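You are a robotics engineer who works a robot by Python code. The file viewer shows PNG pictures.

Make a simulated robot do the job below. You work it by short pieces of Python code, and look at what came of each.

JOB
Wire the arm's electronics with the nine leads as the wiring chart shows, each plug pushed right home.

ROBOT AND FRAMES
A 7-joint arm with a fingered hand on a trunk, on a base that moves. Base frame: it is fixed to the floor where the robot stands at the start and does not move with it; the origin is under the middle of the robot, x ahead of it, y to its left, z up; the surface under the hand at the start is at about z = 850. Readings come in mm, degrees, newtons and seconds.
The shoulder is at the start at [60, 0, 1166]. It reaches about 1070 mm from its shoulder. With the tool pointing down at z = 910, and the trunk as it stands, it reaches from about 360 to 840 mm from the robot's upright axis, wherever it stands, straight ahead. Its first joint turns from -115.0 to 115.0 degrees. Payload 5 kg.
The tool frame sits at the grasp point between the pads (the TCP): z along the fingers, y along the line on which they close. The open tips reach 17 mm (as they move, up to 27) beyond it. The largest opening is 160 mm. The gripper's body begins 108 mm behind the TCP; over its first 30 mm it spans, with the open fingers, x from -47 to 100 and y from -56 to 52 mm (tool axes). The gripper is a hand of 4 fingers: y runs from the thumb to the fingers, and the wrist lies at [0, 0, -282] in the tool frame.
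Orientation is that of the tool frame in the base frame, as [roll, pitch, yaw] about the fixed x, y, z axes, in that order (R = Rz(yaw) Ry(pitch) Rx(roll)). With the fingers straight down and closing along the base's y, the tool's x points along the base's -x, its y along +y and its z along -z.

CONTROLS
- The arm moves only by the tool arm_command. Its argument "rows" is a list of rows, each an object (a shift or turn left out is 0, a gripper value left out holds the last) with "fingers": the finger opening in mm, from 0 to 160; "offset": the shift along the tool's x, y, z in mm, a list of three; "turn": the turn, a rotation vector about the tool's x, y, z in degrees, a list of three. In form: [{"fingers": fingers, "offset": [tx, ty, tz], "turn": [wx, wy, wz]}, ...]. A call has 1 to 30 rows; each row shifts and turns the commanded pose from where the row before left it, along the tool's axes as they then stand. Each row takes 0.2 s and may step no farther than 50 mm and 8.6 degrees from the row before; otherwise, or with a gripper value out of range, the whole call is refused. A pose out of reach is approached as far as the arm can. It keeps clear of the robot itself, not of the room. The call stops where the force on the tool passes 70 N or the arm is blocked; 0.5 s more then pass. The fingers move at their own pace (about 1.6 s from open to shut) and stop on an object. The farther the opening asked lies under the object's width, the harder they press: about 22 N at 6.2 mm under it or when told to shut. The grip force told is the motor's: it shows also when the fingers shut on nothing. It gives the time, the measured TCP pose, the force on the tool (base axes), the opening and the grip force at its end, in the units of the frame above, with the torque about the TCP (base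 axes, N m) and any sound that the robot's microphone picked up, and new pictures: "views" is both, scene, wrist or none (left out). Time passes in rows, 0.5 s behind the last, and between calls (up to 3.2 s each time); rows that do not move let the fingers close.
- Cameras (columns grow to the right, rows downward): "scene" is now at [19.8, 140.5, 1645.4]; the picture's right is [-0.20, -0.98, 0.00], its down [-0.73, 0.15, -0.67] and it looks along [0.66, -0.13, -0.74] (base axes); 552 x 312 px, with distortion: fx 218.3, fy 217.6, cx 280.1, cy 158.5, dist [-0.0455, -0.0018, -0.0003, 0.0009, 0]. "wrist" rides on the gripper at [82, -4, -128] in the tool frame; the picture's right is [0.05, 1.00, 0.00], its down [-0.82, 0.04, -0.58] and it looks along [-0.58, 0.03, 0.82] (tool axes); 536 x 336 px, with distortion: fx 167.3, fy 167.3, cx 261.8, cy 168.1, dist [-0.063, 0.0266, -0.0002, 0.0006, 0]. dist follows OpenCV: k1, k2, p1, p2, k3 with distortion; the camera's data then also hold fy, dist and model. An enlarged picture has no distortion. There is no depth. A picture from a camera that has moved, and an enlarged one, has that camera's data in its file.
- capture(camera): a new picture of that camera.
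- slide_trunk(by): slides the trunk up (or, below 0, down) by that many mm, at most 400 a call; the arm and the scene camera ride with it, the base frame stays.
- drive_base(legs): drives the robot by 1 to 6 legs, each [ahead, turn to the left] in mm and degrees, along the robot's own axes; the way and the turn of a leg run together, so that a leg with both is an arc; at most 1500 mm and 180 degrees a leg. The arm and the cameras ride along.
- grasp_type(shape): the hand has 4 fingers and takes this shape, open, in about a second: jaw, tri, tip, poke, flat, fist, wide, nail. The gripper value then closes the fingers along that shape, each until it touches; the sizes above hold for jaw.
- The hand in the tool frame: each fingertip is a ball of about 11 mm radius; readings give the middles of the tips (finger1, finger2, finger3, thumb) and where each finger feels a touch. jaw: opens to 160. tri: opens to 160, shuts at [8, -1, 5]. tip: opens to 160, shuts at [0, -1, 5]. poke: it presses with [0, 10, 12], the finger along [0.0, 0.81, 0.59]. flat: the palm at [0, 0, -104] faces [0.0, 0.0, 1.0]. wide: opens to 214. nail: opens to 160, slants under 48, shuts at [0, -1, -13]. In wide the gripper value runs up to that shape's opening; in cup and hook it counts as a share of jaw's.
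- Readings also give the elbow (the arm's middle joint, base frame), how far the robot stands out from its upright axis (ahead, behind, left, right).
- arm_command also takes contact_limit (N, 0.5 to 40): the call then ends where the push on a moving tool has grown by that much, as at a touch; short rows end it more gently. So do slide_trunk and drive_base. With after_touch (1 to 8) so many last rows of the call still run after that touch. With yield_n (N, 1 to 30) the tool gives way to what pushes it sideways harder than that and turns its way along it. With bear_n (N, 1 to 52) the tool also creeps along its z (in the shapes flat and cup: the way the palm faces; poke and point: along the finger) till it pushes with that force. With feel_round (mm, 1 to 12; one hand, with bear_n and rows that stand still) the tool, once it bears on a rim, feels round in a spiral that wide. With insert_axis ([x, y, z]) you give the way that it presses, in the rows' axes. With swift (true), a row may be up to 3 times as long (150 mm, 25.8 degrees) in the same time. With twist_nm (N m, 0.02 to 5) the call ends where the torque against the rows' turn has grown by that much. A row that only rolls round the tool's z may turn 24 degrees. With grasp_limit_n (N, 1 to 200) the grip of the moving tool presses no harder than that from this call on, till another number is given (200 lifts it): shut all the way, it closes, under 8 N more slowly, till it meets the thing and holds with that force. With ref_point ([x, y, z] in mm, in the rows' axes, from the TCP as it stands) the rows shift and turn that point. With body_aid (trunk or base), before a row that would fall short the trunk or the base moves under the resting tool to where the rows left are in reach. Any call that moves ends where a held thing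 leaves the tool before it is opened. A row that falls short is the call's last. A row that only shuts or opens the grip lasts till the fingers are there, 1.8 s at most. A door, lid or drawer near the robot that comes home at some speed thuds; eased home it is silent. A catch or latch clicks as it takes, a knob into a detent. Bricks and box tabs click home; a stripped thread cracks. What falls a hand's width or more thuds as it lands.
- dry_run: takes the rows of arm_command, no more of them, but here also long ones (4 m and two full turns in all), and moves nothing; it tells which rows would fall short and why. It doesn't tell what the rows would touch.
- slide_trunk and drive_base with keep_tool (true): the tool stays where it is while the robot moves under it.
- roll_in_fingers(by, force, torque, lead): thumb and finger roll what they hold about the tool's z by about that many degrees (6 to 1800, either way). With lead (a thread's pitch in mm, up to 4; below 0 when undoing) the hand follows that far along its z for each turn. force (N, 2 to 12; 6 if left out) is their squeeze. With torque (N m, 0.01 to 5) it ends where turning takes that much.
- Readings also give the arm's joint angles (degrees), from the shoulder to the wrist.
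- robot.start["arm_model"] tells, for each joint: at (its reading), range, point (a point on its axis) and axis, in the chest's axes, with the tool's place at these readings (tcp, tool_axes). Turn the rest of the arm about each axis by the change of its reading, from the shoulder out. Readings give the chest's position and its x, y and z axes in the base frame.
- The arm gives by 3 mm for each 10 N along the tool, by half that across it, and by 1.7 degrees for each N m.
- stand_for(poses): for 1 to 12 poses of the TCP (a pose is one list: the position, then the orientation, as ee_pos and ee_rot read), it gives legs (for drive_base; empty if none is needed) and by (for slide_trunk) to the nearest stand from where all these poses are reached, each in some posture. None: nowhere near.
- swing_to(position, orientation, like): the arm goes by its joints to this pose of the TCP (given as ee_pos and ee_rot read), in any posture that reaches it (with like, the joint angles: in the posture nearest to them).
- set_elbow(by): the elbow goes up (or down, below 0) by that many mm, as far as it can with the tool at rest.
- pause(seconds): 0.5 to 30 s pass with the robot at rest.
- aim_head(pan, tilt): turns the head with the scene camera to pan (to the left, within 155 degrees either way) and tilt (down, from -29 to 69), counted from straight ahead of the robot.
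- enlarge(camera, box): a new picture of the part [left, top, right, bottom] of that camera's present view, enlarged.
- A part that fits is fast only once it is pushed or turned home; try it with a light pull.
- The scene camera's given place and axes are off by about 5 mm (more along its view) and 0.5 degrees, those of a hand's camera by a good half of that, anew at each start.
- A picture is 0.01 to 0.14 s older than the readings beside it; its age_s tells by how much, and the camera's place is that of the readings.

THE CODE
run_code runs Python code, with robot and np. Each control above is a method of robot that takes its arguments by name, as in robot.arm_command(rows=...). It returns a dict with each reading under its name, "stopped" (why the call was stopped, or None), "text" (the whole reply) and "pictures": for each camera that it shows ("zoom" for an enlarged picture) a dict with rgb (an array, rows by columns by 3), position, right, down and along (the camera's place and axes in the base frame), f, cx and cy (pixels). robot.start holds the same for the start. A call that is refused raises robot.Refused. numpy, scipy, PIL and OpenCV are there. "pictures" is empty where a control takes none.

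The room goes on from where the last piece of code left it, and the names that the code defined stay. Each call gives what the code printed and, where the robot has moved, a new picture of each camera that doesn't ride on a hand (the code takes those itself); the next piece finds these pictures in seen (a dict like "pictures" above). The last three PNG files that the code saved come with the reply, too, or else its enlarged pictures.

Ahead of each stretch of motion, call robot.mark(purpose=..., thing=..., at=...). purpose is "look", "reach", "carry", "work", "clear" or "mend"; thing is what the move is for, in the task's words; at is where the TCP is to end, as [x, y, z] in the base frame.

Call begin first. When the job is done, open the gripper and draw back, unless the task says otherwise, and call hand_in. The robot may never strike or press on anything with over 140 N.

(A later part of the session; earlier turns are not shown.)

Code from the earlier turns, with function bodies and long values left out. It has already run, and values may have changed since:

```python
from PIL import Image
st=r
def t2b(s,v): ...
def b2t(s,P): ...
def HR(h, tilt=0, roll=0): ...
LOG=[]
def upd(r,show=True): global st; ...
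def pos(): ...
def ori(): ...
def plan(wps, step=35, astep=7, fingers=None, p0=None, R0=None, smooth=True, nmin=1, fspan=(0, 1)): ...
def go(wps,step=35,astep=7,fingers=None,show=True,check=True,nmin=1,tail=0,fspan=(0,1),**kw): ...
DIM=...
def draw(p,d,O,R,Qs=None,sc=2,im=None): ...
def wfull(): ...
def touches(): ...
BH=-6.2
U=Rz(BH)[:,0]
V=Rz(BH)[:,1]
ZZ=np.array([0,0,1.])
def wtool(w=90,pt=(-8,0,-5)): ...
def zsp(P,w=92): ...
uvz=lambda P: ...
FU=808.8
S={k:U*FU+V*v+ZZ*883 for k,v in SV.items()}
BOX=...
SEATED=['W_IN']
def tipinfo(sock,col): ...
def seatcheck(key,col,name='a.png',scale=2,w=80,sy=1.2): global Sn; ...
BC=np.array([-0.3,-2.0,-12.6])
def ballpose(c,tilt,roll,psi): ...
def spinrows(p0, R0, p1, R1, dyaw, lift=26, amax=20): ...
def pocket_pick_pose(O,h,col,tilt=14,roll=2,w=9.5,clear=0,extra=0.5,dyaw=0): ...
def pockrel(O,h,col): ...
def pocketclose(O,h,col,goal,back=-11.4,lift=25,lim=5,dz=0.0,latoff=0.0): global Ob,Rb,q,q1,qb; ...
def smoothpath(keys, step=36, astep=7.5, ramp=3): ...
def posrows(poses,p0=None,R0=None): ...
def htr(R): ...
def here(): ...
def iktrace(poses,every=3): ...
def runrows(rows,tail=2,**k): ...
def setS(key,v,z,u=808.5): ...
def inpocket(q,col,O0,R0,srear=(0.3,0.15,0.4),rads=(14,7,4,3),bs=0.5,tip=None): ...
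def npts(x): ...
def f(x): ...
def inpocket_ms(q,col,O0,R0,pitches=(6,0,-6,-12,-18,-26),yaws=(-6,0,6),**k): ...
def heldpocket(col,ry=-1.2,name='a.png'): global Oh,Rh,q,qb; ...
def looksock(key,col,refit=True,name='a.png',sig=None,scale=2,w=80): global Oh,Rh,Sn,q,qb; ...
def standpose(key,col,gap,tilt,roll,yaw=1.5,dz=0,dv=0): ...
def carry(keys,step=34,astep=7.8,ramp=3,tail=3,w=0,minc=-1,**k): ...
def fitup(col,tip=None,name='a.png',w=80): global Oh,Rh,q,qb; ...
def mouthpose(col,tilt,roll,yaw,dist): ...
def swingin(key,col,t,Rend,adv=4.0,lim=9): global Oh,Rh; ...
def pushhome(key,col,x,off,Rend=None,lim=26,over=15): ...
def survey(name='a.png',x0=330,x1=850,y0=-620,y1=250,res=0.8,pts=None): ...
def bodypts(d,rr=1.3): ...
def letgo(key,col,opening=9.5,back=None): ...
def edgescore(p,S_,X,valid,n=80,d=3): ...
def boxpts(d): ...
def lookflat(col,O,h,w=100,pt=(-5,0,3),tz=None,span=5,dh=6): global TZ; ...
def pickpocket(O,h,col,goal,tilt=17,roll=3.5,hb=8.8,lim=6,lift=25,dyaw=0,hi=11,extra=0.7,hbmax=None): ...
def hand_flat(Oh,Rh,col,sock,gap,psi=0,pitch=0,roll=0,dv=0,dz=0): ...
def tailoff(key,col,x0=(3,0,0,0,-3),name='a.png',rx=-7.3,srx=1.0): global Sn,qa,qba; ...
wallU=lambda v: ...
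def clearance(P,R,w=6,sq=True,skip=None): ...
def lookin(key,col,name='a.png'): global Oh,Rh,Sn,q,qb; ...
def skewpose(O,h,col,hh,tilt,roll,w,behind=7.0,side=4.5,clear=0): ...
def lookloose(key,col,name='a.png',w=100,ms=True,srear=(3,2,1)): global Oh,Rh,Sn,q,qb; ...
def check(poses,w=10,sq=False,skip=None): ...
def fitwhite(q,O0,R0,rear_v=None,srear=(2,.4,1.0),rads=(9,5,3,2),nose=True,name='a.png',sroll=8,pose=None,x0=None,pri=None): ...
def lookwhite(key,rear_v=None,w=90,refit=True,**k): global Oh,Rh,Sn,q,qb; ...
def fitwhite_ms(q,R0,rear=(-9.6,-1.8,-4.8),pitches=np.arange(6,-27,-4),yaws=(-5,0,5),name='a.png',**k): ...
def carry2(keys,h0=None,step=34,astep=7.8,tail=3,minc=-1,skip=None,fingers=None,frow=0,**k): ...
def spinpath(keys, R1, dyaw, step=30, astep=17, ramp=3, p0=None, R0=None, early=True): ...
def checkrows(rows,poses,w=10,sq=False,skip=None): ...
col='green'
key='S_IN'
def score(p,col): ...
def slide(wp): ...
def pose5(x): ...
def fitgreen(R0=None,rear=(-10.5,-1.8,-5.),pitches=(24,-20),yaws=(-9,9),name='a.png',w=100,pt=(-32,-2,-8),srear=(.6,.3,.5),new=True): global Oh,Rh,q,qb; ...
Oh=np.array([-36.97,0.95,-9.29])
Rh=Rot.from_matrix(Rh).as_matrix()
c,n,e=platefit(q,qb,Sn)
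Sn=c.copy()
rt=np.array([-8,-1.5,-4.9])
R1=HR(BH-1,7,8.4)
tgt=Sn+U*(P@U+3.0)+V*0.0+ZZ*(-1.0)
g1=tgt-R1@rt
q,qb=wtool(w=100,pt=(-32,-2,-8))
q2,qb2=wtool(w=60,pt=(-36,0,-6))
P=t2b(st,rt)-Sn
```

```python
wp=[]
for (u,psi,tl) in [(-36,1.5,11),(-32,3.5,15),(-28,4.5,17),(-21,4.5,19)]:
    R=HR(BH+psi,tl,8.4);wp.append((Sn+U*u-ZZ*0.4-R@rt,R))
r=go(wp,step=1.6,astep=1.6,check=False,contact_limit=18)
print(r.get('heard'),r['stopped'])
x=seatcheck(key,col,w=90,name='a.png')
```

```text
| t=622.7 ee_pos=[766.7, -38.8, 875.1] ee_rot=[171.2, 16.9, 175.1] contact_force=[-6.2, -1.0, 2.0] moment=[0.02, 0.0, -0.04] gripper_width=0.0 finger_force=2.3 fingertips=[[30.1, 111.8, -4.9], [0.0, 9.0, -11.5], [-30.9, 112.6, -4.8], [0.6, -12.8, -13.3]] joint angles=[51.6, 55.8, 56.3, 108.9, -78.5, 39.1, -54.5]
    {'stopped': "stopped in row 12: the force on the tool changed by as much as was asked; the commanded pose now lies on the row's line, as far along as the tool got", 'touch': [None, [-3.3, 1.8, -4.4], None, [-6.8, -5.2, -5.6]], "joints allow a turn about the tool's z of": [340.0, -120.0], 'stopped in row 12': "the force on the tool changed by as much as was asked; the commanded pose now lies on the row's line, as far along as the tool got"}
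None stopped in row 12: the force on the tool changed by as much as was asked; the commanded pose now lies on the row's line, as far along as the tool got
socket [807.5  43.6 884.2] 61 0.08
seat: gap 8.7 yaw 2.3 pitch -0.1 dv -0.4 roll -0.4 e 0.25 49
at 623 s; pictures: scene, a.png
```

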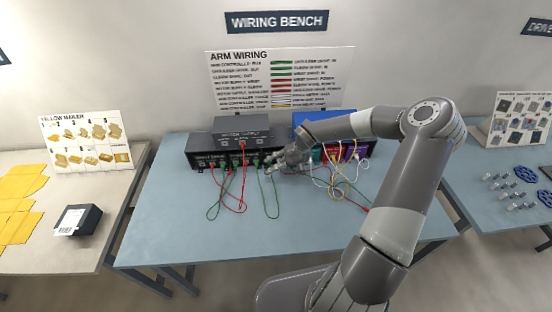

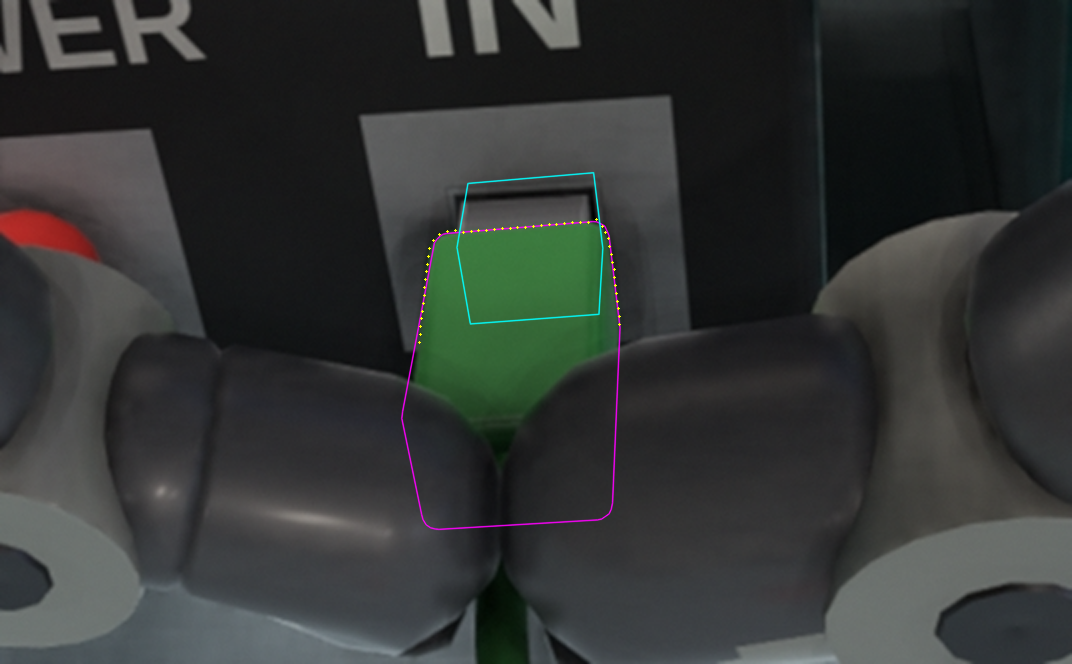

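```python
for i,l in enumerate(LOG):
    if l.get('heard'):
        print('---',i,l['heard'])
        for j in range(max(0,i-3),i+1):
            m=LOG[j];F=np.array(m['contact_force']);print('   ',m['t'],uvz(np.array(m['ee_pos'])),m['ee_rot'],np.round([F@U,F@V,F[2]],1),m['gripper_width'],(m['stopped'] or '')[:18])
q2,qb2=wtool(w=45,pt=(-36,0,-2));Image.fromarray(qb2['rgb']).resize((1072,672),Image.LANCZOS).save('b.png')
f=wfull();Image.fromarray(f['rgb']).resize((1072,672),Image.LANCZOS).save('a.png')
```

```text
--- 38 snap
    62.7 [755.4 360.7 875. ] [176.1, 25.3, 176.9] [-0.2 -0.3 -1.2] 8.6 
    66.7 [775.7 357.3 880.7] [175.7, 25.5, 178.6] [-1.6 -0.9  1.4] 8.0 stopped in row 17:
    68.6 [779.2 359.7 880. ] [175.5, 25.4, 179.5] [-9.9 -0.2  1.6] 8.7 
    70.7 [782.7 358.8 880.7] [175.6, 25.5, 179.8] [-9.4  2.3  0.9] 9.0 
--- 58 snap
    100.3 [760.9 396.  871.2] [-171.8, 9.6, -176.9] [-0.   0.1  0. ] 0.0 
    102.1 [763.  403.1 876.7] [-173.0, 9.5, -179.4] [-2.2  0.2  1. ] 0.0 stopped in row 6: 
    104.8 [767.1 404.9 876.3] [-173.3, 9.1, -179.0] [-17.2  -1.5   3. ] 0.0 
    107.2 [773.6 404.5 877.6] [-172.9, 9.1, -179.5] [-15.4  -0.6  -1.2] 0.0 
--- 84 snap
    145.3 [650.6 332.8 882.9] [174.4, 19.6, 51.0] [-0.1 -0.   0. ] 6.8 
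    150.0 [750.5 296.5 879.1] [175.3, 20.7, 175.8] [-0.7 -0.1 -0.5] 6.3 
    151.5 [760.4 292.2 881.4] [175.4, 21.6, 176.7] [-0.2 -0.  -0.3] 6.3 
    156.0 [782.2 297.9 879.4] [175.2, 21.5, 177.9] [-13.4   1.1   2.5] 8.5 
--- 100 snap
    178.2 [767.1 139.1 877. ] [177.7, 16.1, 177.5] [-0.4 -0.7  0.2] 16.6 
    179.9 [767.7 139.  875.7] [177.9, 16.1, 177.4] [-0.6  0.3  1.2] 0.2 
    182.8 [772.2 138.5 876.8] [177.9, 15.6, 176.9] [-4.7  0.2  2. ] 0.2 stopped in row 12:
    185.8 [774.  141.5 876.6] [178.0, 15.5, 175.4] [-6.3  0.4  3.6] 0.2 stopped in row 13:
--- 111 snap
    199.8 [752.9 202.1 881.6] [175.3, 25.8, 175.6] [-0.5 -0.4  0.2] 7.4 
    201.1 [759.  202.6 880. ] [174.7, 26.4, 175.4] [-0.1 -0.9  0. ] 7.4 
    205.4 [780.6 203.  880.4] [174.3, 26.4, 175.9] [-14.2   1.    0.3] 9.2 
    207.6 [782.8 204.7 880. ] [174.7, 26.7, 176.7] [-6.5  0.7  0.5] 8.7 stopped in row 8: 
--- 125 snap
    228.4 [766.7 250.4 881.4] [172.4, 19.7, 173.6] [0.1 1.2 0.9] 9.4 
    230.0 [768.1 247.9 878. ] [176.3, 26.0, 171.8] [-0.1  0.5  0.3] 9.6 
    231.1 [768.2 248.2 877.8] [176.2, 26.0, 171.9] [ 0.2 -0.2  1.2] 0.2 
    234.8 [774.2 250.7 878.2] [175.4, 26.0, 173.9] [-7.5  0.5  3.8] 0.2 stopped in row 16:
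--- 159 snap
    302.7 [ 758.2 -168.8  867.7] [173.9, 9.2, 176.5] [-3.2 -0.2 -0.5] 0.2 
    304.2 [ 759.8 -171.2  867.6] [173.9, 9.2, 176.5] [-2.5 -1.2 -1.2] 0.2 
    306.2 [ 762.3 -167.4  877.1] [173.9, 9.1, 176.6] [-3.6 -0.8 -1.2] 0.2 
    309.5 [ 772.4 -167.3  878.3] [173.8, 8.5, 176.0] [-8.3 -1.5  2.4] 0.2 stopped in row 14:
--- 177 snap
    339.6 [747.5  89.7 885.2] [168.5, 9.9, 173.3] [ 0.7 -0.5  1.1] 0.0 
    341.7 [760.4  93.8 868.6] [158.7, 6.6, 176.1] [-0.2  0.5  0.5] 0.0 
    344.5 [765.9  95.  875.4] [163.1, 8.1, 175.5] [-2.2  0.4 -0.1] 0.0 stopped in row 12:
    348.2 [772.7  93.2 878.1] [164.9, 7.9, 175.3] [-7.  -1.8 -0.1] 0.0 stopped in row 16:
--- 188 snap
    362.3 [ 743.7 -285.7  878.2] [175.9, 13.4, 172.3] [-0.6 -2.1 -0.1] 0.0 
    364.3 [ 754.8 -285.   879.4] [172.4, 11.1, 172.3] [-0.1 -0.6  0.6] 0.0 
    366.6 [ 760.3 -284.2  877.8] [172.4, 11.1, 172.3] [-1.4 -0.3 -0.6] 0.0 stopped in row 9: 
    370.2 [ 770.2 -284.9  879.5] [172.2, 11.1, 174.2] [-6.9 -0.9  1.5] 0.0 stopped in row 15:
--- 199 snap
    384.7 [ 738.3 -241.3 1002.7] [177.8, 10.1, 174.8] [-0.4  0.2 -0.3] 0.0 
    386.5 [ 754.8 -239.4  994.6] [178.2, 2.9, 174.9] [ 0.5  0.3 -0.6] 0.0 
    388.7 [ 757.7 -238.4 1000.9] [177.5, 8.7, 177.0] [-4.1  0.5 -0.5] 0.0 
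    393.2 [ 771.9 -239.  1004.7] [177.8, 8.5, 177.1] [-8.6  0.1 -0.2] 0.0 stopped in row 18:
--- 213 snap
    414.5 [ 751.7  250.5 1002.1] [177.8, 4.7, -178.4] [-2.6  1.  -0.3] 0.1 stopped in row 9: 
    418.0 [ 759.1  251.1 1002.7] [177.7, 6.5, 177.7] [-7.7 -0.  -0.1] 0.1 stopped in row 15:
    420.1 [ 761.   243.5 1002.3] [177.7, 6.4, 177.7] [-8.7  0.1  0.2] 0.1 
    423.5 [ 764.9  244.7 1002.5] [177.9, 6.7, 178.0] [-11.1   0.2  -0.3] 0.1 stopped in row 13:
--- 232 snap
    454.7 [758.8 -54.2 872.8] [179.6, 9.0, 175.0] [0.3 0.1 0.3] 0.0 
    457.5 [762.9 -54.8 874.1] [-179.2, 4.9, 174.9] [-1.6  0.8 -0.6] 0.0 stopped in row 10:
    459.6 [763.5 -53.5 879.7] [-179.2, 7.8, 176.3] [-4.2 -0.9 -2.3] 0.0 
    463.1 [771.1 -53.3 878. ] [179.9, 11.4, 176.9] [-6.6 -0.6  1.6] 0.0 stopped in row 15:
--- 244 snap
    483.7 [ 754.7 -168.5  999.3] [176.1, 1.1, 172.7] [-0.5 -0.4 -0.7] 0.0 
    485.9 [ 762.  -169.6  997.9] [176.1, 1.0, 172.7] [-4.  -0.1 -1.3] 0.0 
    488.1 [ 762.9 -169.  1003.6] [176.7, 6.0, 175.1] [-5.3 -0.9 -1.5] 0.0 
    491.6 [ 770.5 -168.5 1004.5] [176.7, 9.7, 176.1] [-8.1 -1.4  1.6] 0.0 stopped in row 15:
--- 263 snap
    523.5 [753.8 -93.2 996.8] [176.5, -0.3, 173.0] [ 0.   0.5 -1.3] 0.1 
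    525.9 [761.  -95.7 998. ] [176.5, -0.3, 173.0] [-3.3 -0.2 -1. ] 0.1 
    528.3 [ 763.6  -92.8 1004.1] [176.9, 5.5, 175.2] [-5.2 -0.2 -1.6] 0.1 
    532.1 [ 770.6  -93.5 1004.1] [176.3, 9.7, 176.1] [-8.2 -2.3  0.7] 0.1 stopped in row 16:
at 623 s; pictures: b.png, a.png
```

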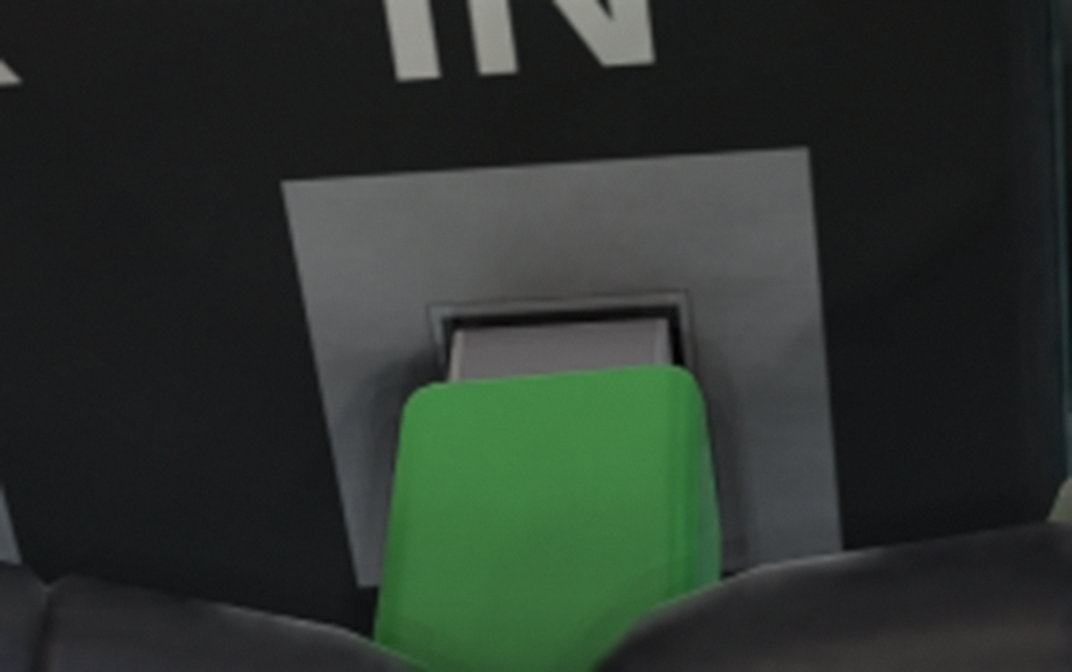

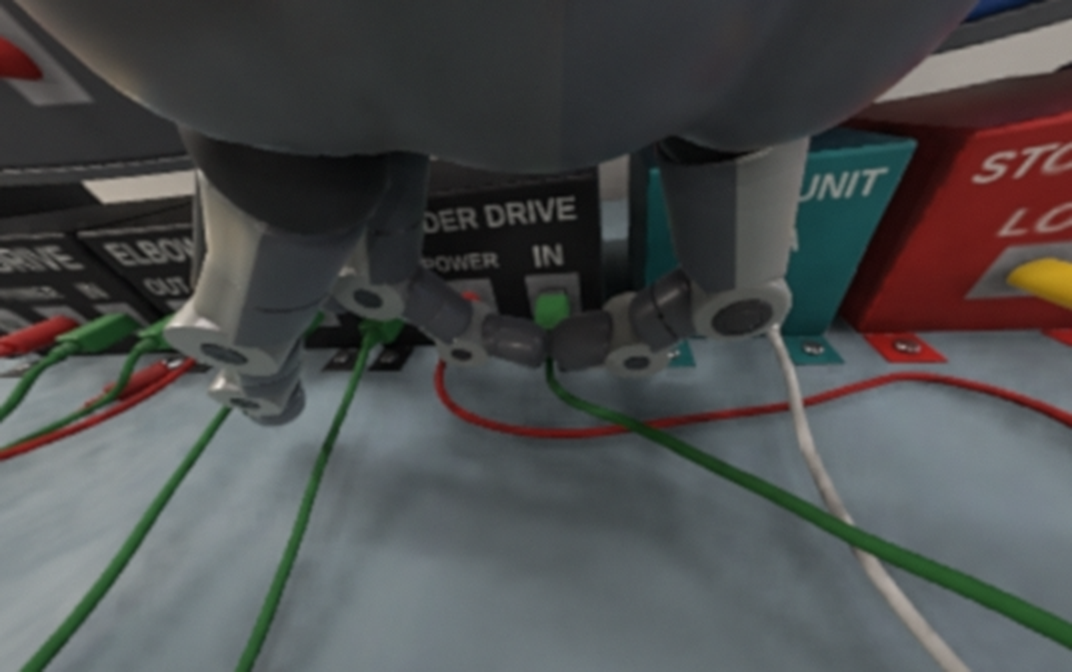

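```python
P=t2b(st,rt)-Sn;print('pinch u,v,z',np.round([P@U,P@V,P[2]],1),here())
print('touch',[None if t is None else uvz(t-Sn) for t in touches()])
print('balls',uvz(t2b(st,np.array(st['fingertips'][1]))-Sn),uvz(t2b(st,np.array(st['fingertips'][3]))-Sn),BC)
x,off=tailoff(key,col,x0=(3,0,0,0,-1),rx=-8.5,srx=1.5)
for i in (98,99,100):
    m=LOG[i];print(m['t'],m['touch'],m['fingertips'],m['moment'],uvz(t2b(m,rt)-S['S_OUT']))
```

```text
pinch u,v,z [-33.   -1.2  -1. ] (array([768.46, -38.76, 876.45]), np.float64(-2.141985085327587), np.float64(17.212031713634172), np.float64(8.499147973281314))
touch [None, array([-37.6,   2. ,  -2.4]), None, array([-34.1,  -5. ,  -1.3])]
balls [-43.3   7.9   4.4] [-42.8 -13.9   2.7] [ -0.3  -2.  -12.6]
socket [807.5  43.6 884.3] 61 0.08
depth,v,z,yaw,pitch,roll [ 5.  -0.1  0.   2.  -6.3 -0.7] 0.26 48 rear tool [-6.1 -1.9 -2.7] tail off [-34.1  -1.3  -3.8] balls [-42.5  -3.1   3.9]
179.9 [None, [-2.6, 2.5, -7.6], None, [-1.8, -3.5, -8.0]] [[30.1, 114.8, -7.2], [-0.2, 9.0, -10.4], [-30.2, 117.6, -8.8], [-0.3, -13.1, -13.6]] [-0.01, 0.04, 0.01] [-34.2  -1.8  -1.1]
182.8 [None, [0.1, 0.5, -8.1], None, [-1.7, -4.9, -8.8]] [[30.1, 107.9, -1.6], [-0.5, 8.9, -12.1], [-29.9, 111.5, -4.2], [-0.3, -13.1, -13.6]] [-0.02, -0.06, -0.03] [-29.7  -2.3  -0.1]
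185.8 [None, [0.3, 0.8, -7.7], None, [-3.9, -5.8, -9.9]] [[30.1, 107.9, -1.6], [-0.5, 8.9, -12.1], [-29.9, 111.5, -4.2], [-0.3, -13.1, -13.6]] [0.01, -0.09, -0.03] [-27.8   0.5  -0.3]
at 623 s; pictures: a.png
```

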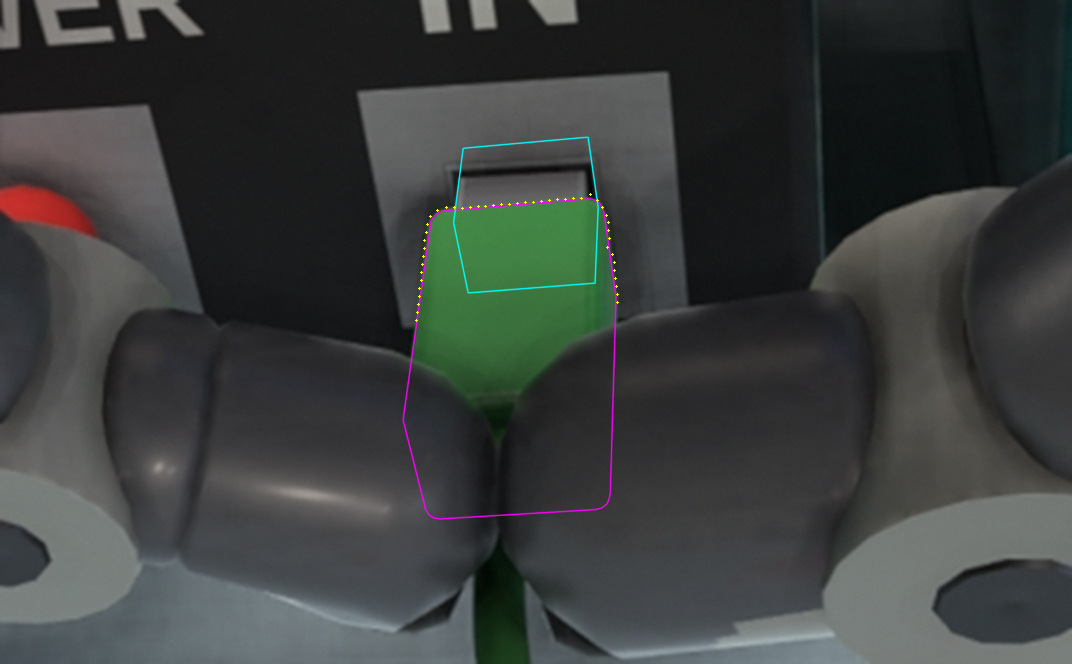

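```python
R=ori();p1=pos()+V*1.7+ZZ*2.9+U*0.5
R2=HR(BH+4.0,17.5,8.4)
print(clearance(p1+U*7,R2,0,sq='now'))
r=go([(p1,None),(p1+U*13+ZZ*0.3,R2)],step=1.6,astep=1.6,check=False,contact_limit=17)
print(r.get('heard'),r['stopped'])
x=seatcheck(key,col,w=90,name='a.png')
```

```text
{'F-:box': 1.7, 'F-n:box': 1.8}
| t=625.3 ee_pos=[772.8, -38.4, 879.4] ee_rot=[171.2, 17.3, 175.3] contact_force=[-20.1, -0.6, -1.1] moment=[0.04, 0.01, -0.16] gripper_width=0.0 finger_force=2.2 fingertips=[[30.1, 111.8, -4.9], [0.0, 9.0, -11.5], [-30.9, 112.6, -4.8], [-0.6, -14.4, -12.6]] joint angles=[51.0, 55.9, 56.3, 107.9, -78.2, 39.3, -55.0]
    {'touch': [None, [-2.5, 1.3, -3.0], None, [-6.9, -7.8, -0.8]], "joints allow a turn about the tool's z of": [340.0, -110.0], 'heard': 'snap'}
snap None
socket [806.1  42.9 884.4] 51 0.11
seat: gap 0.6 yaw 0.2 pitch -0.0 dv -0.1 roll -0.7 e 0.23 44
at 625 s; pictures: scene, a.png
```

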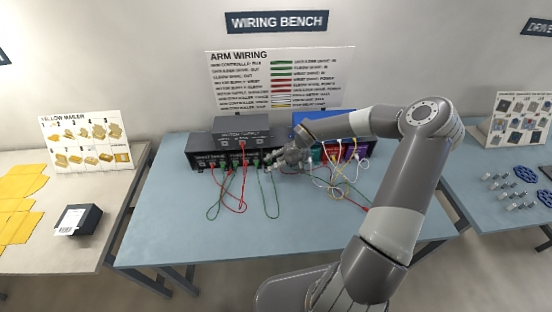

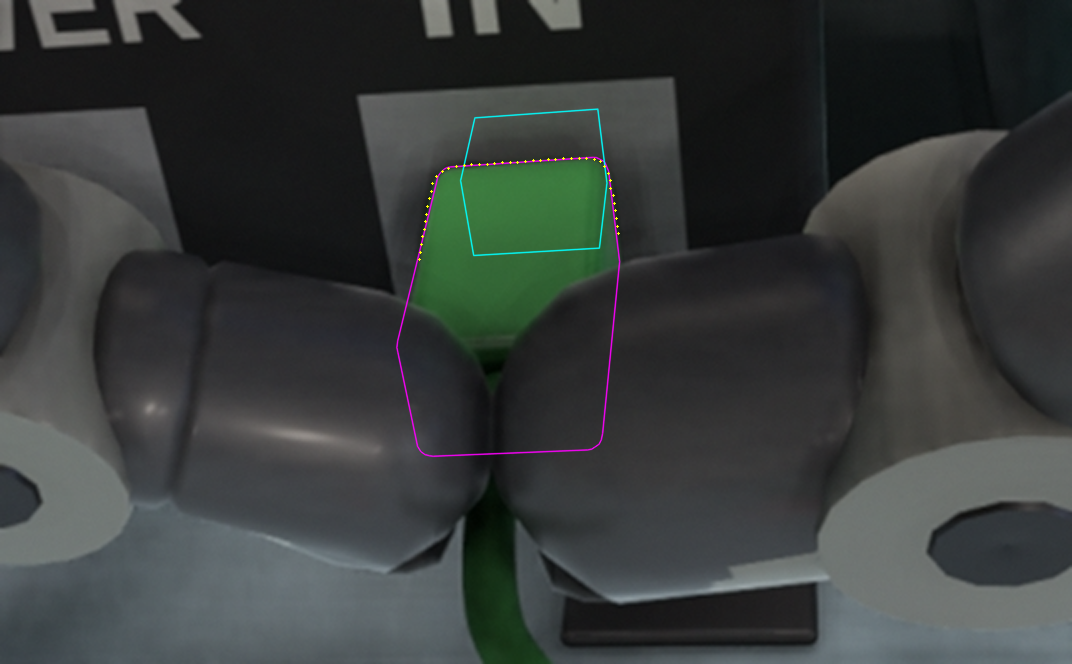

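```python
letgo(key,col);SEATED.append('S_IN')
x=seatcheck(key,col,w=90,name='b.png')
f=wfull();Image.fromarray(f['rgb']).resize((1072,672),Image.LANCZOS).save('a.png')
print(here(),st['fingertips'])
```

```text
pull 3.3 N None
socket [806.9  42.5 883.1] 54 0.1
seat: gap 0.1 yaw 0.6 pitch 0.3 dv 0.1 roll -1.9 e 0.56 74
(array([770.02, -37.98, 879.76]), np.float64(-1.483981208263319), np.float64(18.23055368396607), np.float64(8.376252894472827)) [[30.3, 123.9, -16.4], [0.2, 15.1, -11.9], [-29.9, 124.6, -14.9], [-0.3, -17.1, -15.1]]
at 628 s; pictures: scene, b.png, a.png
```

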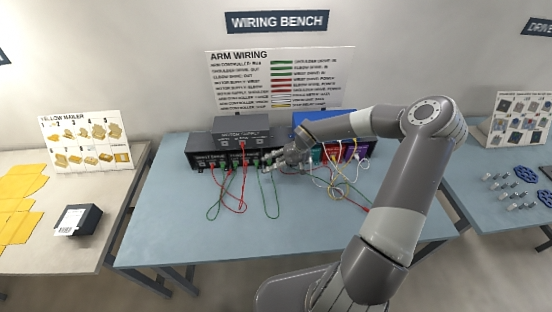

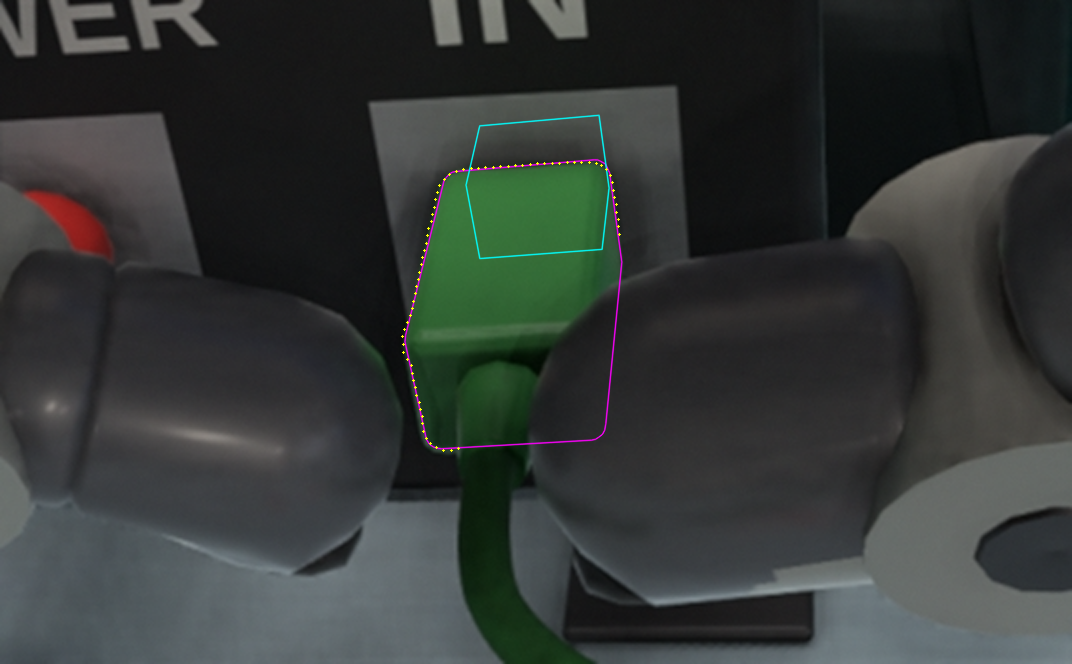

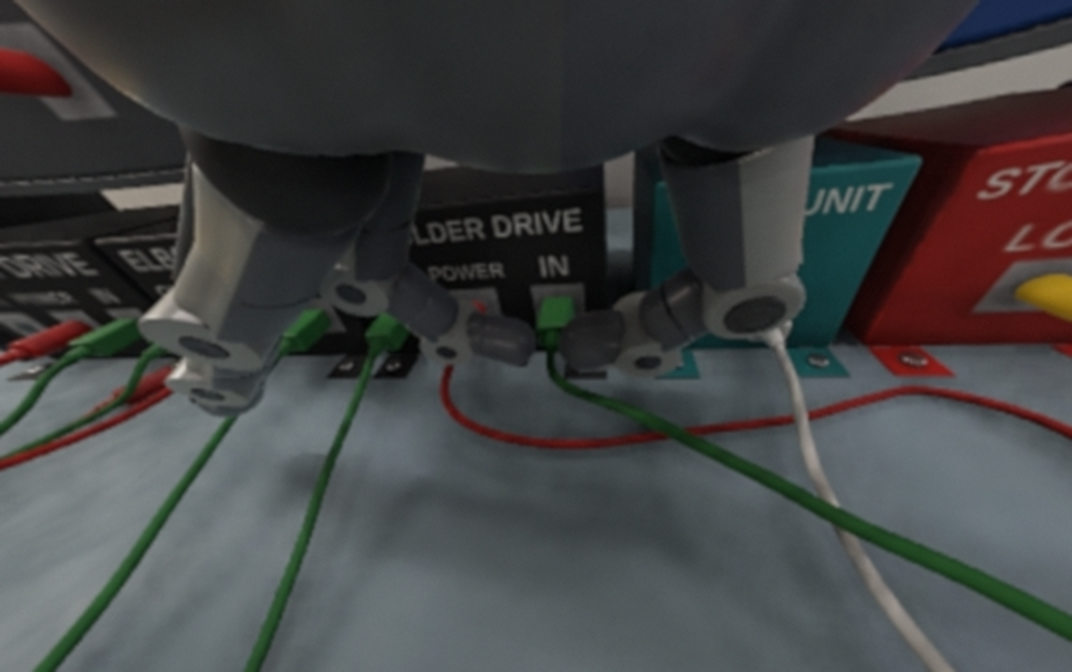

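```python
p=zsp(np.array([740,130,920.]),w=110);Image.fromarray(p['rgb']).resize((1104,624),Image.LANCZOS).save('a.png')
p2=zsp(np.array([560,-200,860.]),w=170);Image.fromarray(p2['rgb']).resize((1104,624),Image.LANCZOS).save('b.png')
qa,qba=wtool(w=70,pt=tuple(b2t(st,S['S_OUT']-U*12)));Image.fromarray(qba['rgb']).resize((1072,672),Image.LANCZOS).save('c.png')
print(BOX,FU)
```

```text
[((808.8, 938.8), (331, 478), (850, 946.5)), ((808.8, 938.8), (175, 323), (850, 946.5)), ((808.8, 938.8), (20, 168), (850, 946.5)), ((808.8, 938.8), (-100, 0), (850, 946.5)), ((808.8, 938.8), (-214, -114), (850, 946.5)), ((808.8, 938.8), (-328, -228), (850, 946.5)), ((808.8, 958.8), (-360, 511), (966, 973)), ((809.8, 958.8), (505, 511), (850, 970)), ((807.8, 958.8), (-360, -354), (850, 970)), ((808.8, 938.8), (133, 369), (973, 1067)), ((808.8, 938.8), (-273, 23), (973, 1066))] 808.8
at 628 s; pictures: a.png, b.png, c.png
```

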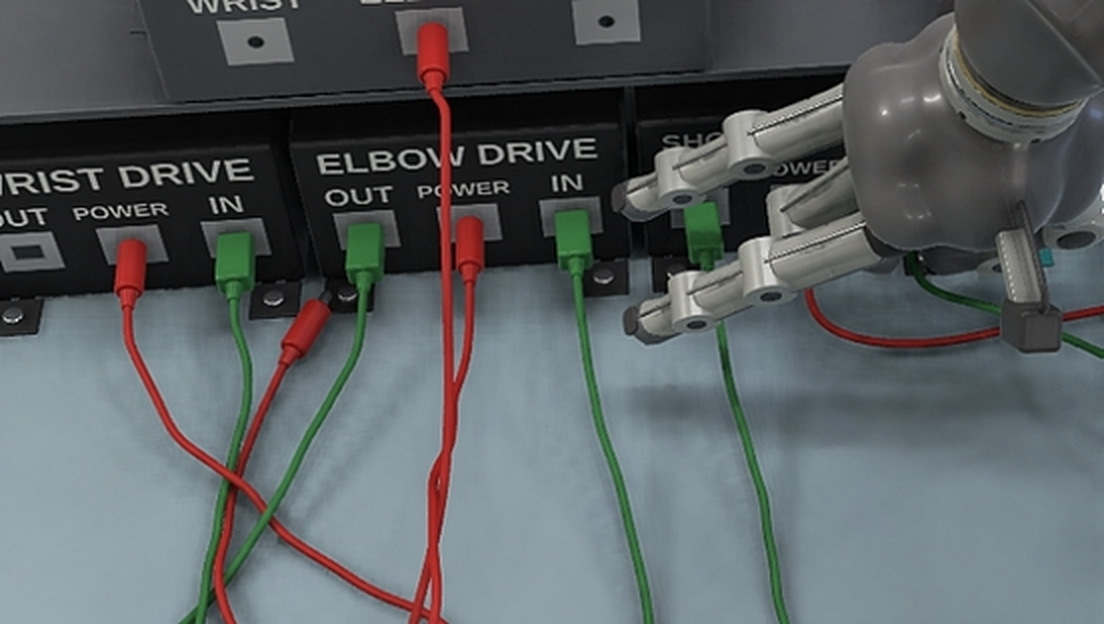

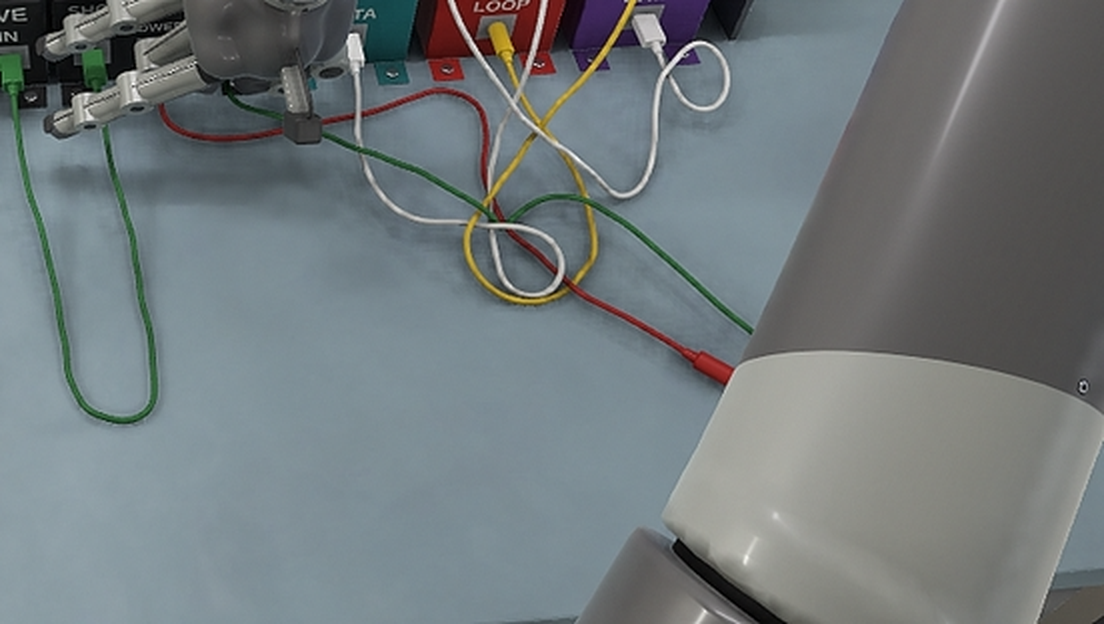

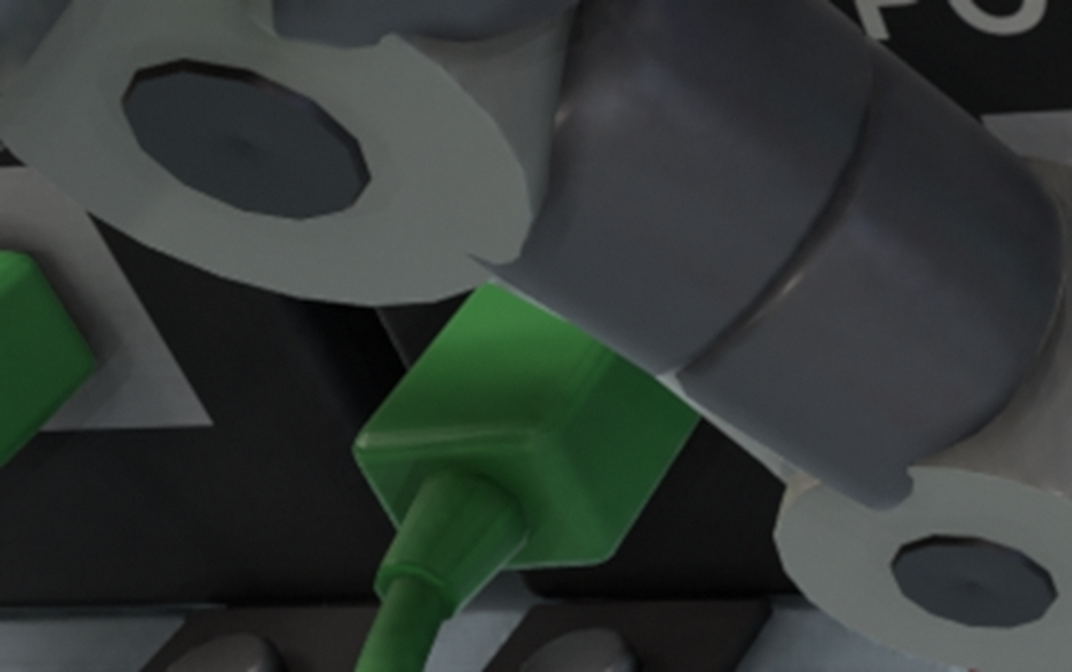

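```python
So=S['S_OUT'].copy();print(uvz(So))
for tl,ro,psi in [(17,8.4,4),(20,10,4),(24,10,3),(26,8,2),(22,12,3),(26,12,2)]:
    for u,z in [(-46,14),(-37.5,6.8)]:
        P,R=ballpose(So+U*u+ZZ*z-V*7.7*np.sin(np.radians(ro)),tl,ro,psi)
        print(tl,ro,psi,u,P.round(0),clearance(P,R,0,True,skip='S_OUT'))
```

```text
[808.3 139.5 883.7]
17 8.4 4 -46 [776.  59. 886.] {'thumb:S_PWR': 3.8}
17 8.4 4 -37.5 [785.  58. 879.] {'thumb:S_PWR': -3.4, 'F-:box': 4.2, 'F-:E_PWR': 6.0, 'F-n:box': 4.6}
20 10 4 -46 [777.  59. 886.] {'thumb:S_PWR': 3.1}
20 10 4 -37.5 [785.  58. 879.] {'thumb:S_PWR': -4.7, 'F-:box': 4.1, 'F-n:box': 4.4}
24 10 3 -46 [778.  59. 887.] {'thumb:S_PWR': 3.5}
24 10 3 -37.5 [786.  58. 879.] {'thumb:S_PWR': -4.6, 'F-:box': 2.3, 'F-n:box': 2.3}
26 8 2 -46 [778.  58. 887.] {'thumb:S_PWR': 4.8}
26 8 2 -37.5 [787.  58. 879.] {'thumb:S_PWR': -2.9, 'F-:box': 0.6, 'F-n:box': 0.3}
22 12 3 -46 [777.  59. 887.] {'thumb:S_PWR': 2.6}
22 12 3 -37.5 [786.  58. 879.] {'thumb:S_PWR': -5.9, 'F-:box': 2.2, 'F-n:box': 2.2}
26 12 2 -46 [778.  59. 887.] {'thumb:S_PWR': 3.0}
26 12 2 -37.5 [787.  58. 880.] {'thumb:S_PWR': -5.6, 'F-:box': 0.5, 'F-n:box': 0.3}
at 628 s; pictures: none, as the robot has not moved
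```

```python
res=[]
for tl in (17,20,23,26,29,32):
  for ro in (-2,0,2,4,6):
    for psi in (0,2,4,6):
        P,R=ballpose(So+U*-37.0+ZZ*7.0-V*7.7*np.sin(np.radians(ro)),tl,ro,psi)
        c=clearance(P,R,0,True,skip='S_OUT');res.append((min(list(c.values())+[6]),tl,ro,psi,c))
res.sort(key=lambda a:-a[0])
for a in res[:12]:print(a)
```

```text
(0.1, 29, 2, 2, {'thumb:S_PWR': 0.1, 'F-:box': 0.4, 'F-:E_PWR': 0.6, 'F-n:box': 0.1})
(0.1, 32, 2, 2, {'thumb:S_PWR': 0.1, 'F-:box': 0.8, 'F-:E_PWR': 2.2, 'F-n:box': 0.4})
(0.0, 29, 2, 4, {'thumb:S_PWR': 0.0, 'F-:box': 4.3, 'F-:E_PWR': 0.8, 'F-n:box': 4.3})
(0.0, 29, 2, 6, {'thumb:S_PWR': 0.0, 'F-:E_PWR': 0.9})
(-0.1, 32, 2, 4, {'thumb:S_PWR': -0.1, 'F-:box': 4.6, 'F-:E_PWR': 2.3, 'F-n:box': 4.7})
(-0.1, 32, 2, 6, {'thumb:S_PWR': -0.1, 'F-:E_PWR': 2.5})
(-0.6, 26, 2, 6, {'thumb:S_PWR': 0.1, 'F-:E_PWR': -0.6})
(-0.7, 20, 4, 2, {'thumb:S_PWR': -0.7, 'F-:box': -0.1, 'F-:E_PWR': -0.5, 'F-n:box': -0.2})
(-0.8, 20, 4, 4, {'thumb:S_PWR': -0.8, 'F-:box': 3.7, 'F-:E_PWR': -0.3, 'F-n:box': 4.0})
(-0.8, 20, 4, 6, {'thumb:S_PWR': -0.8, 'F-:E_PWR': -0.1})
(-0.8, 23, 4, 2, {'thumb:S_PWR': -0.8, 'F-:box': -0.0, 'F-:E_PWR': 1.1, 'F-n:box': -0.2})
(-0.8, 23, 4, 6, {'thumb:S_PWR': -0.8, 'F-:E_PWR': 1.4})
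at 628 s; pictures: none, as the robot has not moved
```

```python
res=[]
for tl in (17,20,23,26,29):
  for ro in (-4,-2,0,2):
    for psi in (0,2,4):
        P,R=ballpose(So+U*-37.0+ZZ*7.0-V*7.7*np.sin(np.radians(ro)),tl,ro,psi)
        c=clearance(P,R,2,False,skip='S_OUT');res.append((min(list(c.values())+[6]),tl,ro,psi,c))
res.sort(key=lambda a:-a[0])
for a in res[:10]:print(a)
for l in LOG:
    if 0.5<l['gripper_width']<6.2: print(l['t'],l['gripper_width'],l['finger_force'],l['fingertips'],l['shape'])
```

```text
(3.3, 17, -4, 2, {'thumb:S_PWR': 3.3, 'F-:box': 3.8, 'F-:E_PWR': 5.3, 'F-n:box': 4.4})
(3.3, 17, -4, 4, {'thumb:S_PWR': 3.3, 'F-:E_PWR': 5.9})
(3.2, 20, -4, 2, {'thumb:S_PWR': 3.2, 'F-:box': 4.4, 'F-n:box': 4.9})
(3.2, 20, -4, 4, {'thumb:S_PWR': 3.2})
(3.1, 23, -4, 2, {'thumb:S_PWR': 3.1, 'F-:box': 5.0, 'F-n:box': 5.6})
(3.1, 23, -4, 4, {'thumb:S_PWR': 3.1})
(3.0, 26, -4, 2, {'thumb:S_PWR': 3.0, 'F-:box': 5.8})
(3.0, 26, -4, 4, {'thumb:S_PWR': 3.0})
(3.0, 29, -4, 2, {'thumb:S_PWR': 3.0})
(2.9, 29, -4, 4, {'thumb:S_PWR': 2.9})
17.5 4.9 7.0 [[29.8, 105.9, -1.1], [0.9, 10.7, 6.0], [-30.0, 106.7, -0.3], [0.3, -13.5, 2.9]] tip
19.4 4.3 6.5 [[29.9, 94.6, 4.1], [0.9, 10.7, 6.0], [-29.7, 95.0, 4.6], [0.3, -13.5, 2.9]] tip
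80.5 5.5 5.3 [[29.1, 113.5, -5.7], [-0.2, 11.9, -12.3], [-29.8, 109.1, -3.5], [-0.2, -17.5, -13.8]] nail
82.7 5.1 3.2 [[30.3, 108.0, -3.2], [-0.2, 11.9, -12.3], [-29.2, 108.3, -3.0], [0.3, -15.9, -13.9]] nail
85.4 4.7 2.9 [[29.4, 109.3, -3.2], [-0.2, 11.9, -12.3], [-29.4, 109.9, -4.0], [0.3, -15.9, -13.9]] nail
87.4 4.7 4.8 [[30.3, 107.0, -2.7], [-0.2, 11.9, -12.3], [-29.1, 104.6, -1.2], [0.3, -15.9, -13.9]] nail
89.0 4.6 3.3 [[29.4, 108.8, -3.0], [-0.2, 11.9, -12.3], [-30.5, 109.9, -2.9], [0.3, -15.9, -13.9]] nail
91.6 4.5 2.6 [[29.7, 109.1, -3.1], [-0.2, 11.9, -12.3], [-29.8, 110.2, -3.1], [0.3, -15.9, -13.9]] nail
93.6 1.3 2.2 [[29.7, 109.1, -3.1], [-0.2, 7.7, -12.8], [-29.4, 110.7, -4.1], [0.7, -14.4, -13.5]] nail
93.9 1.3 3.0 [[29.7, 109.1, -3.1], [-0.2, 7.7, -12.8], [-29.4, 110.7, -4.1], [0.7, -14.4, -13.5]] nail
at 628 s; pictures: none, as the robot has not moved
```

```python
key,col='S_OUT','green'
tl,ro,psi=24,-1,3
Pst,Rst=ballpose(So+U*-47+ZZ*14,tl,ro,psi)
robot.mark(purpose='mend',thing='green plug in SHOULDER OUT, crept out: press home again',at=[float(v) for v in Pst])
p0=pos()
keys=[(p0-U*8+ZZ*12+V*1,BH+4,19,7),(p0-U*16+ZZ*28+V*25,BH+3.5,21,4),(Pst-U*8+ZZ*18-V*15,BH+3,23,0),(Pst,BH+psi,tl,ro)]
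r=carry2(keys,step=18,astep=4,tail=2,fingers=1.5,frow=2,grasp_limit_n=5)
x=seatcheck(key,col,w=90,name='a.png');print(st['fingertips'],'balls',uvz(t2b(st,(np.array(st['fingertips'][1])+st['fingertips'][3])/2)-Sn))
f=wfull();Image.fromarray(f['rgb']).resize((1072,672),Image.LANCZOS).save('b.png')
```

```text
0 [768. -37. 883.] [ 51.  54.  56. 110. -79.  38. -53.] 0.0
5 [764.  24. 905.] [ 39.  46.  52. 115. -90.  38. -30.] 0.0
9 [777.  58. 886.] [ 31.  48.  48. 113. -98.  40. -21.] 0.0
10 every row is in reach {'fin:S_IN': 4.3, 'thumb:S_IN': 2.7}
| t=630.2 ee_pos=[776.3, 58.5, 887.8] ee_rot=[-179.2, 24.2, 177.3] contact_force=[-1.1, 0.6, 1.8] moment=[0.19, -0.06, 0.1] gripper_width=0.0 finger_force=5.2 fingertips=[[29.4, 100.3, 1.6], [0.9, 8.2, -11.9], [-30.6, 100.8, 1.1], [0.1, -11.1, -13.6]] joint angles=[31.4, 48.1, 48.9, 113.1, -98.9, 40.7, -20.6]
    {'mean force': [-1.46, -0.17, 2.21], 'touch': [None, None, [-27.4, 104.6, 9.3], None], "joints allow a turn about the tool's z of": [240.0, -150.0]}
socket [808.4 139.  882.8] 35 0.08
seat: gap 1.5 yaw 0.5 pitch -0.0 dv -0.1 roll -0.4 e 0.44 16
[[29.4, 100.3, 1.6], [0.9, 8.2, -11.9], [-30.6, 100.8, 1.1], [0.1, -11.1, -13.6]] balls [-47.4   2.1  15.6]
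at 630 s; pictures: scene, a.png, b.png
```

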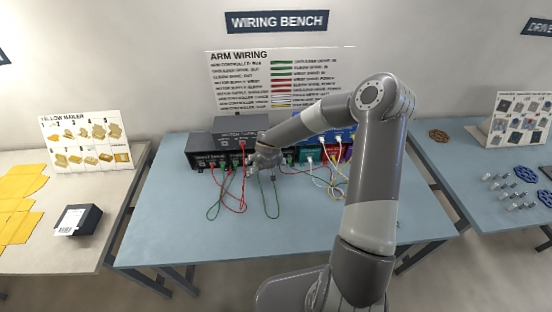

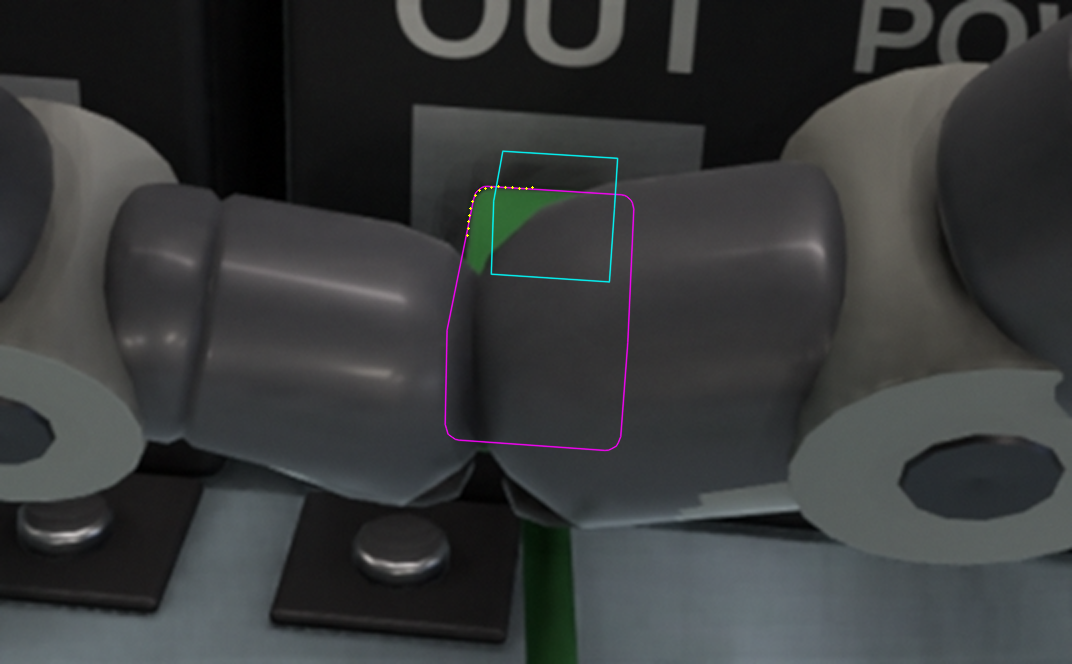

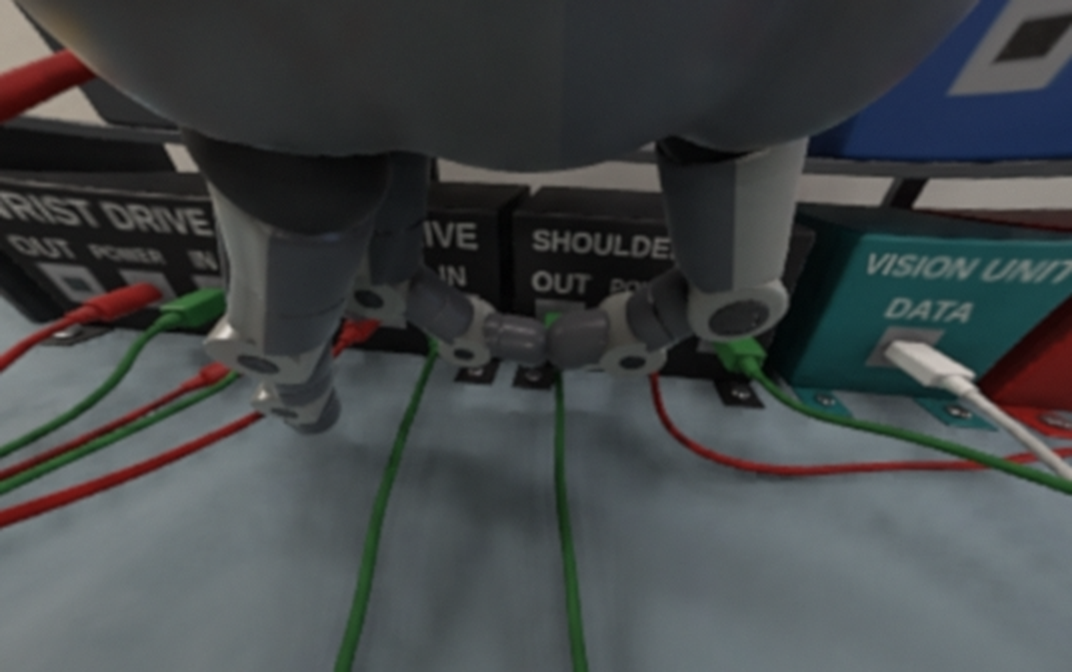

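```python
print(clearance(pos(),ori(),0,'now',skip='S_OUT'),[None if t is None else uvz(t-S['E_PWR']) for t in touches()])
ft=st['fingertips'];st['fingertips']=[[30.1,111.8,-4.9],ft[1],[-30.5,112.3,-4.9],ft[3]]
for tl,ro,psi in [(24,2,3),(27,2,3),(27,3,3),(30,2,3),(30,1,3)]:
    P,R=ballpose(Sn+U*-37.0+ZZ*8.2-V*7.7*np.sin(np.radians(ro)),tl,ro,psi);print(tl,ro,psi,clearance(P,R,0,'now',skip='S_OUT'))
st['fingertips']=ft
```

```text
{'F-:E_PWR': -2.6, 'F-n:E_PWR': 1.3} [None, None, array([-18.6,   1.8,   4.9]), None]
24 2 3 {'thumb:S_PWR': 0.0, 'F-:box': 2.4, 'F-:E_PWR': 1.6, 'F-n:box': 2.3}
27 2 3 {'thumb:S_PWR': -0.1, 'F-:box': 2.7, 'F-:E_PWR': 3.0, 'F-n:box': 2.5}
27 3 3 {'thumb:S_PWR': -0.6, 'F-:box': 2.7, 'F-:E_PWR': 4.8, 'F-n:box': 2.5}
30 2 3 {'thumb:S_PWR': -0.2, 'F-:box': 3.1, 'F-:E_PWR': 4.5, 'F-n:box': 2.9}
30 1 3 {'thumb:S_PWR': 0.4, 'F-:box': 3.1, 'F-:E_PWR': 2.7, 'F-n:box': 2.9}
at 630 s; pictures: none, as the robot has not moved
```

```python
tl,ro,psi=30,1,3
dv=-7.7*np.sin(np.radians(ro))
P0,R0=ballpose(Sn+U*-46.5+ZZ*14+V*0.5,27,1,psi)
P1,R1=ballpose(Sn+U*-43+ZZ*8.4+V*dv,tl,ro,psi)
P2,R2=ballpose(Sn+U*-29+ZZ*8.4+V*dv,tl,ro,psi)
rows,_=plan([(P0,R0),(P1,R1)],step=4,astep=2.5,fingers=0)
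r=upd(robot.arm_command(rows=rows,grasp_limit_n=2.5,contact_limit=8))
x=seatcheck(key,col,w=90,name='a.png');print(st['fingertips'],'balls',uvz(t2b(st,(np.array(st['fingertips'][1])+st['fingertips'][3])/2)-Sn),clearance(pos(),ori(),0,'now',skip='S_OUT'))
```

```text
| t=631.6 ee_pos=[780.0, 57.0, 881.1] ee_rot=[179.0, 29.7, 176.2] contact_force=[-3.9, 0.4, 2.0] moment=[0.02, -0.01, 0.04] gripper_width=0.0 finger_force=2.0 fingertips=[[30.0, 112.0, -4.7], [0.9, 8.2, -11.9], [-30.2, 112.2, -5.5], [-0.1, -11.3, -15.7]] joint angles=[31.7, 48.2, 47.1, 116.9, -114.8, 37.6, -3.5]
    {"joints allow a turn about the tool's z of": [230.0, -250.0]}
socket [808.4 138.9 883.6] 37 0.09
seat: gap 2.4 yaw 0.4 pitch -0.0 dv -0.1 roll -1.1 e 0.27 21
[[30.0, 112.0, -4.7], [0.9, 8.2, -11.9], [-30.2, 112.2, -5.5], [-0.1, -11.3, -15.7]] balls [-45.6   0.4   8.5] {'thumb:S_PWR': 2.8, 'F-:E_PWR': 3.1}
at 632 s; pictures: scene, a.png
```

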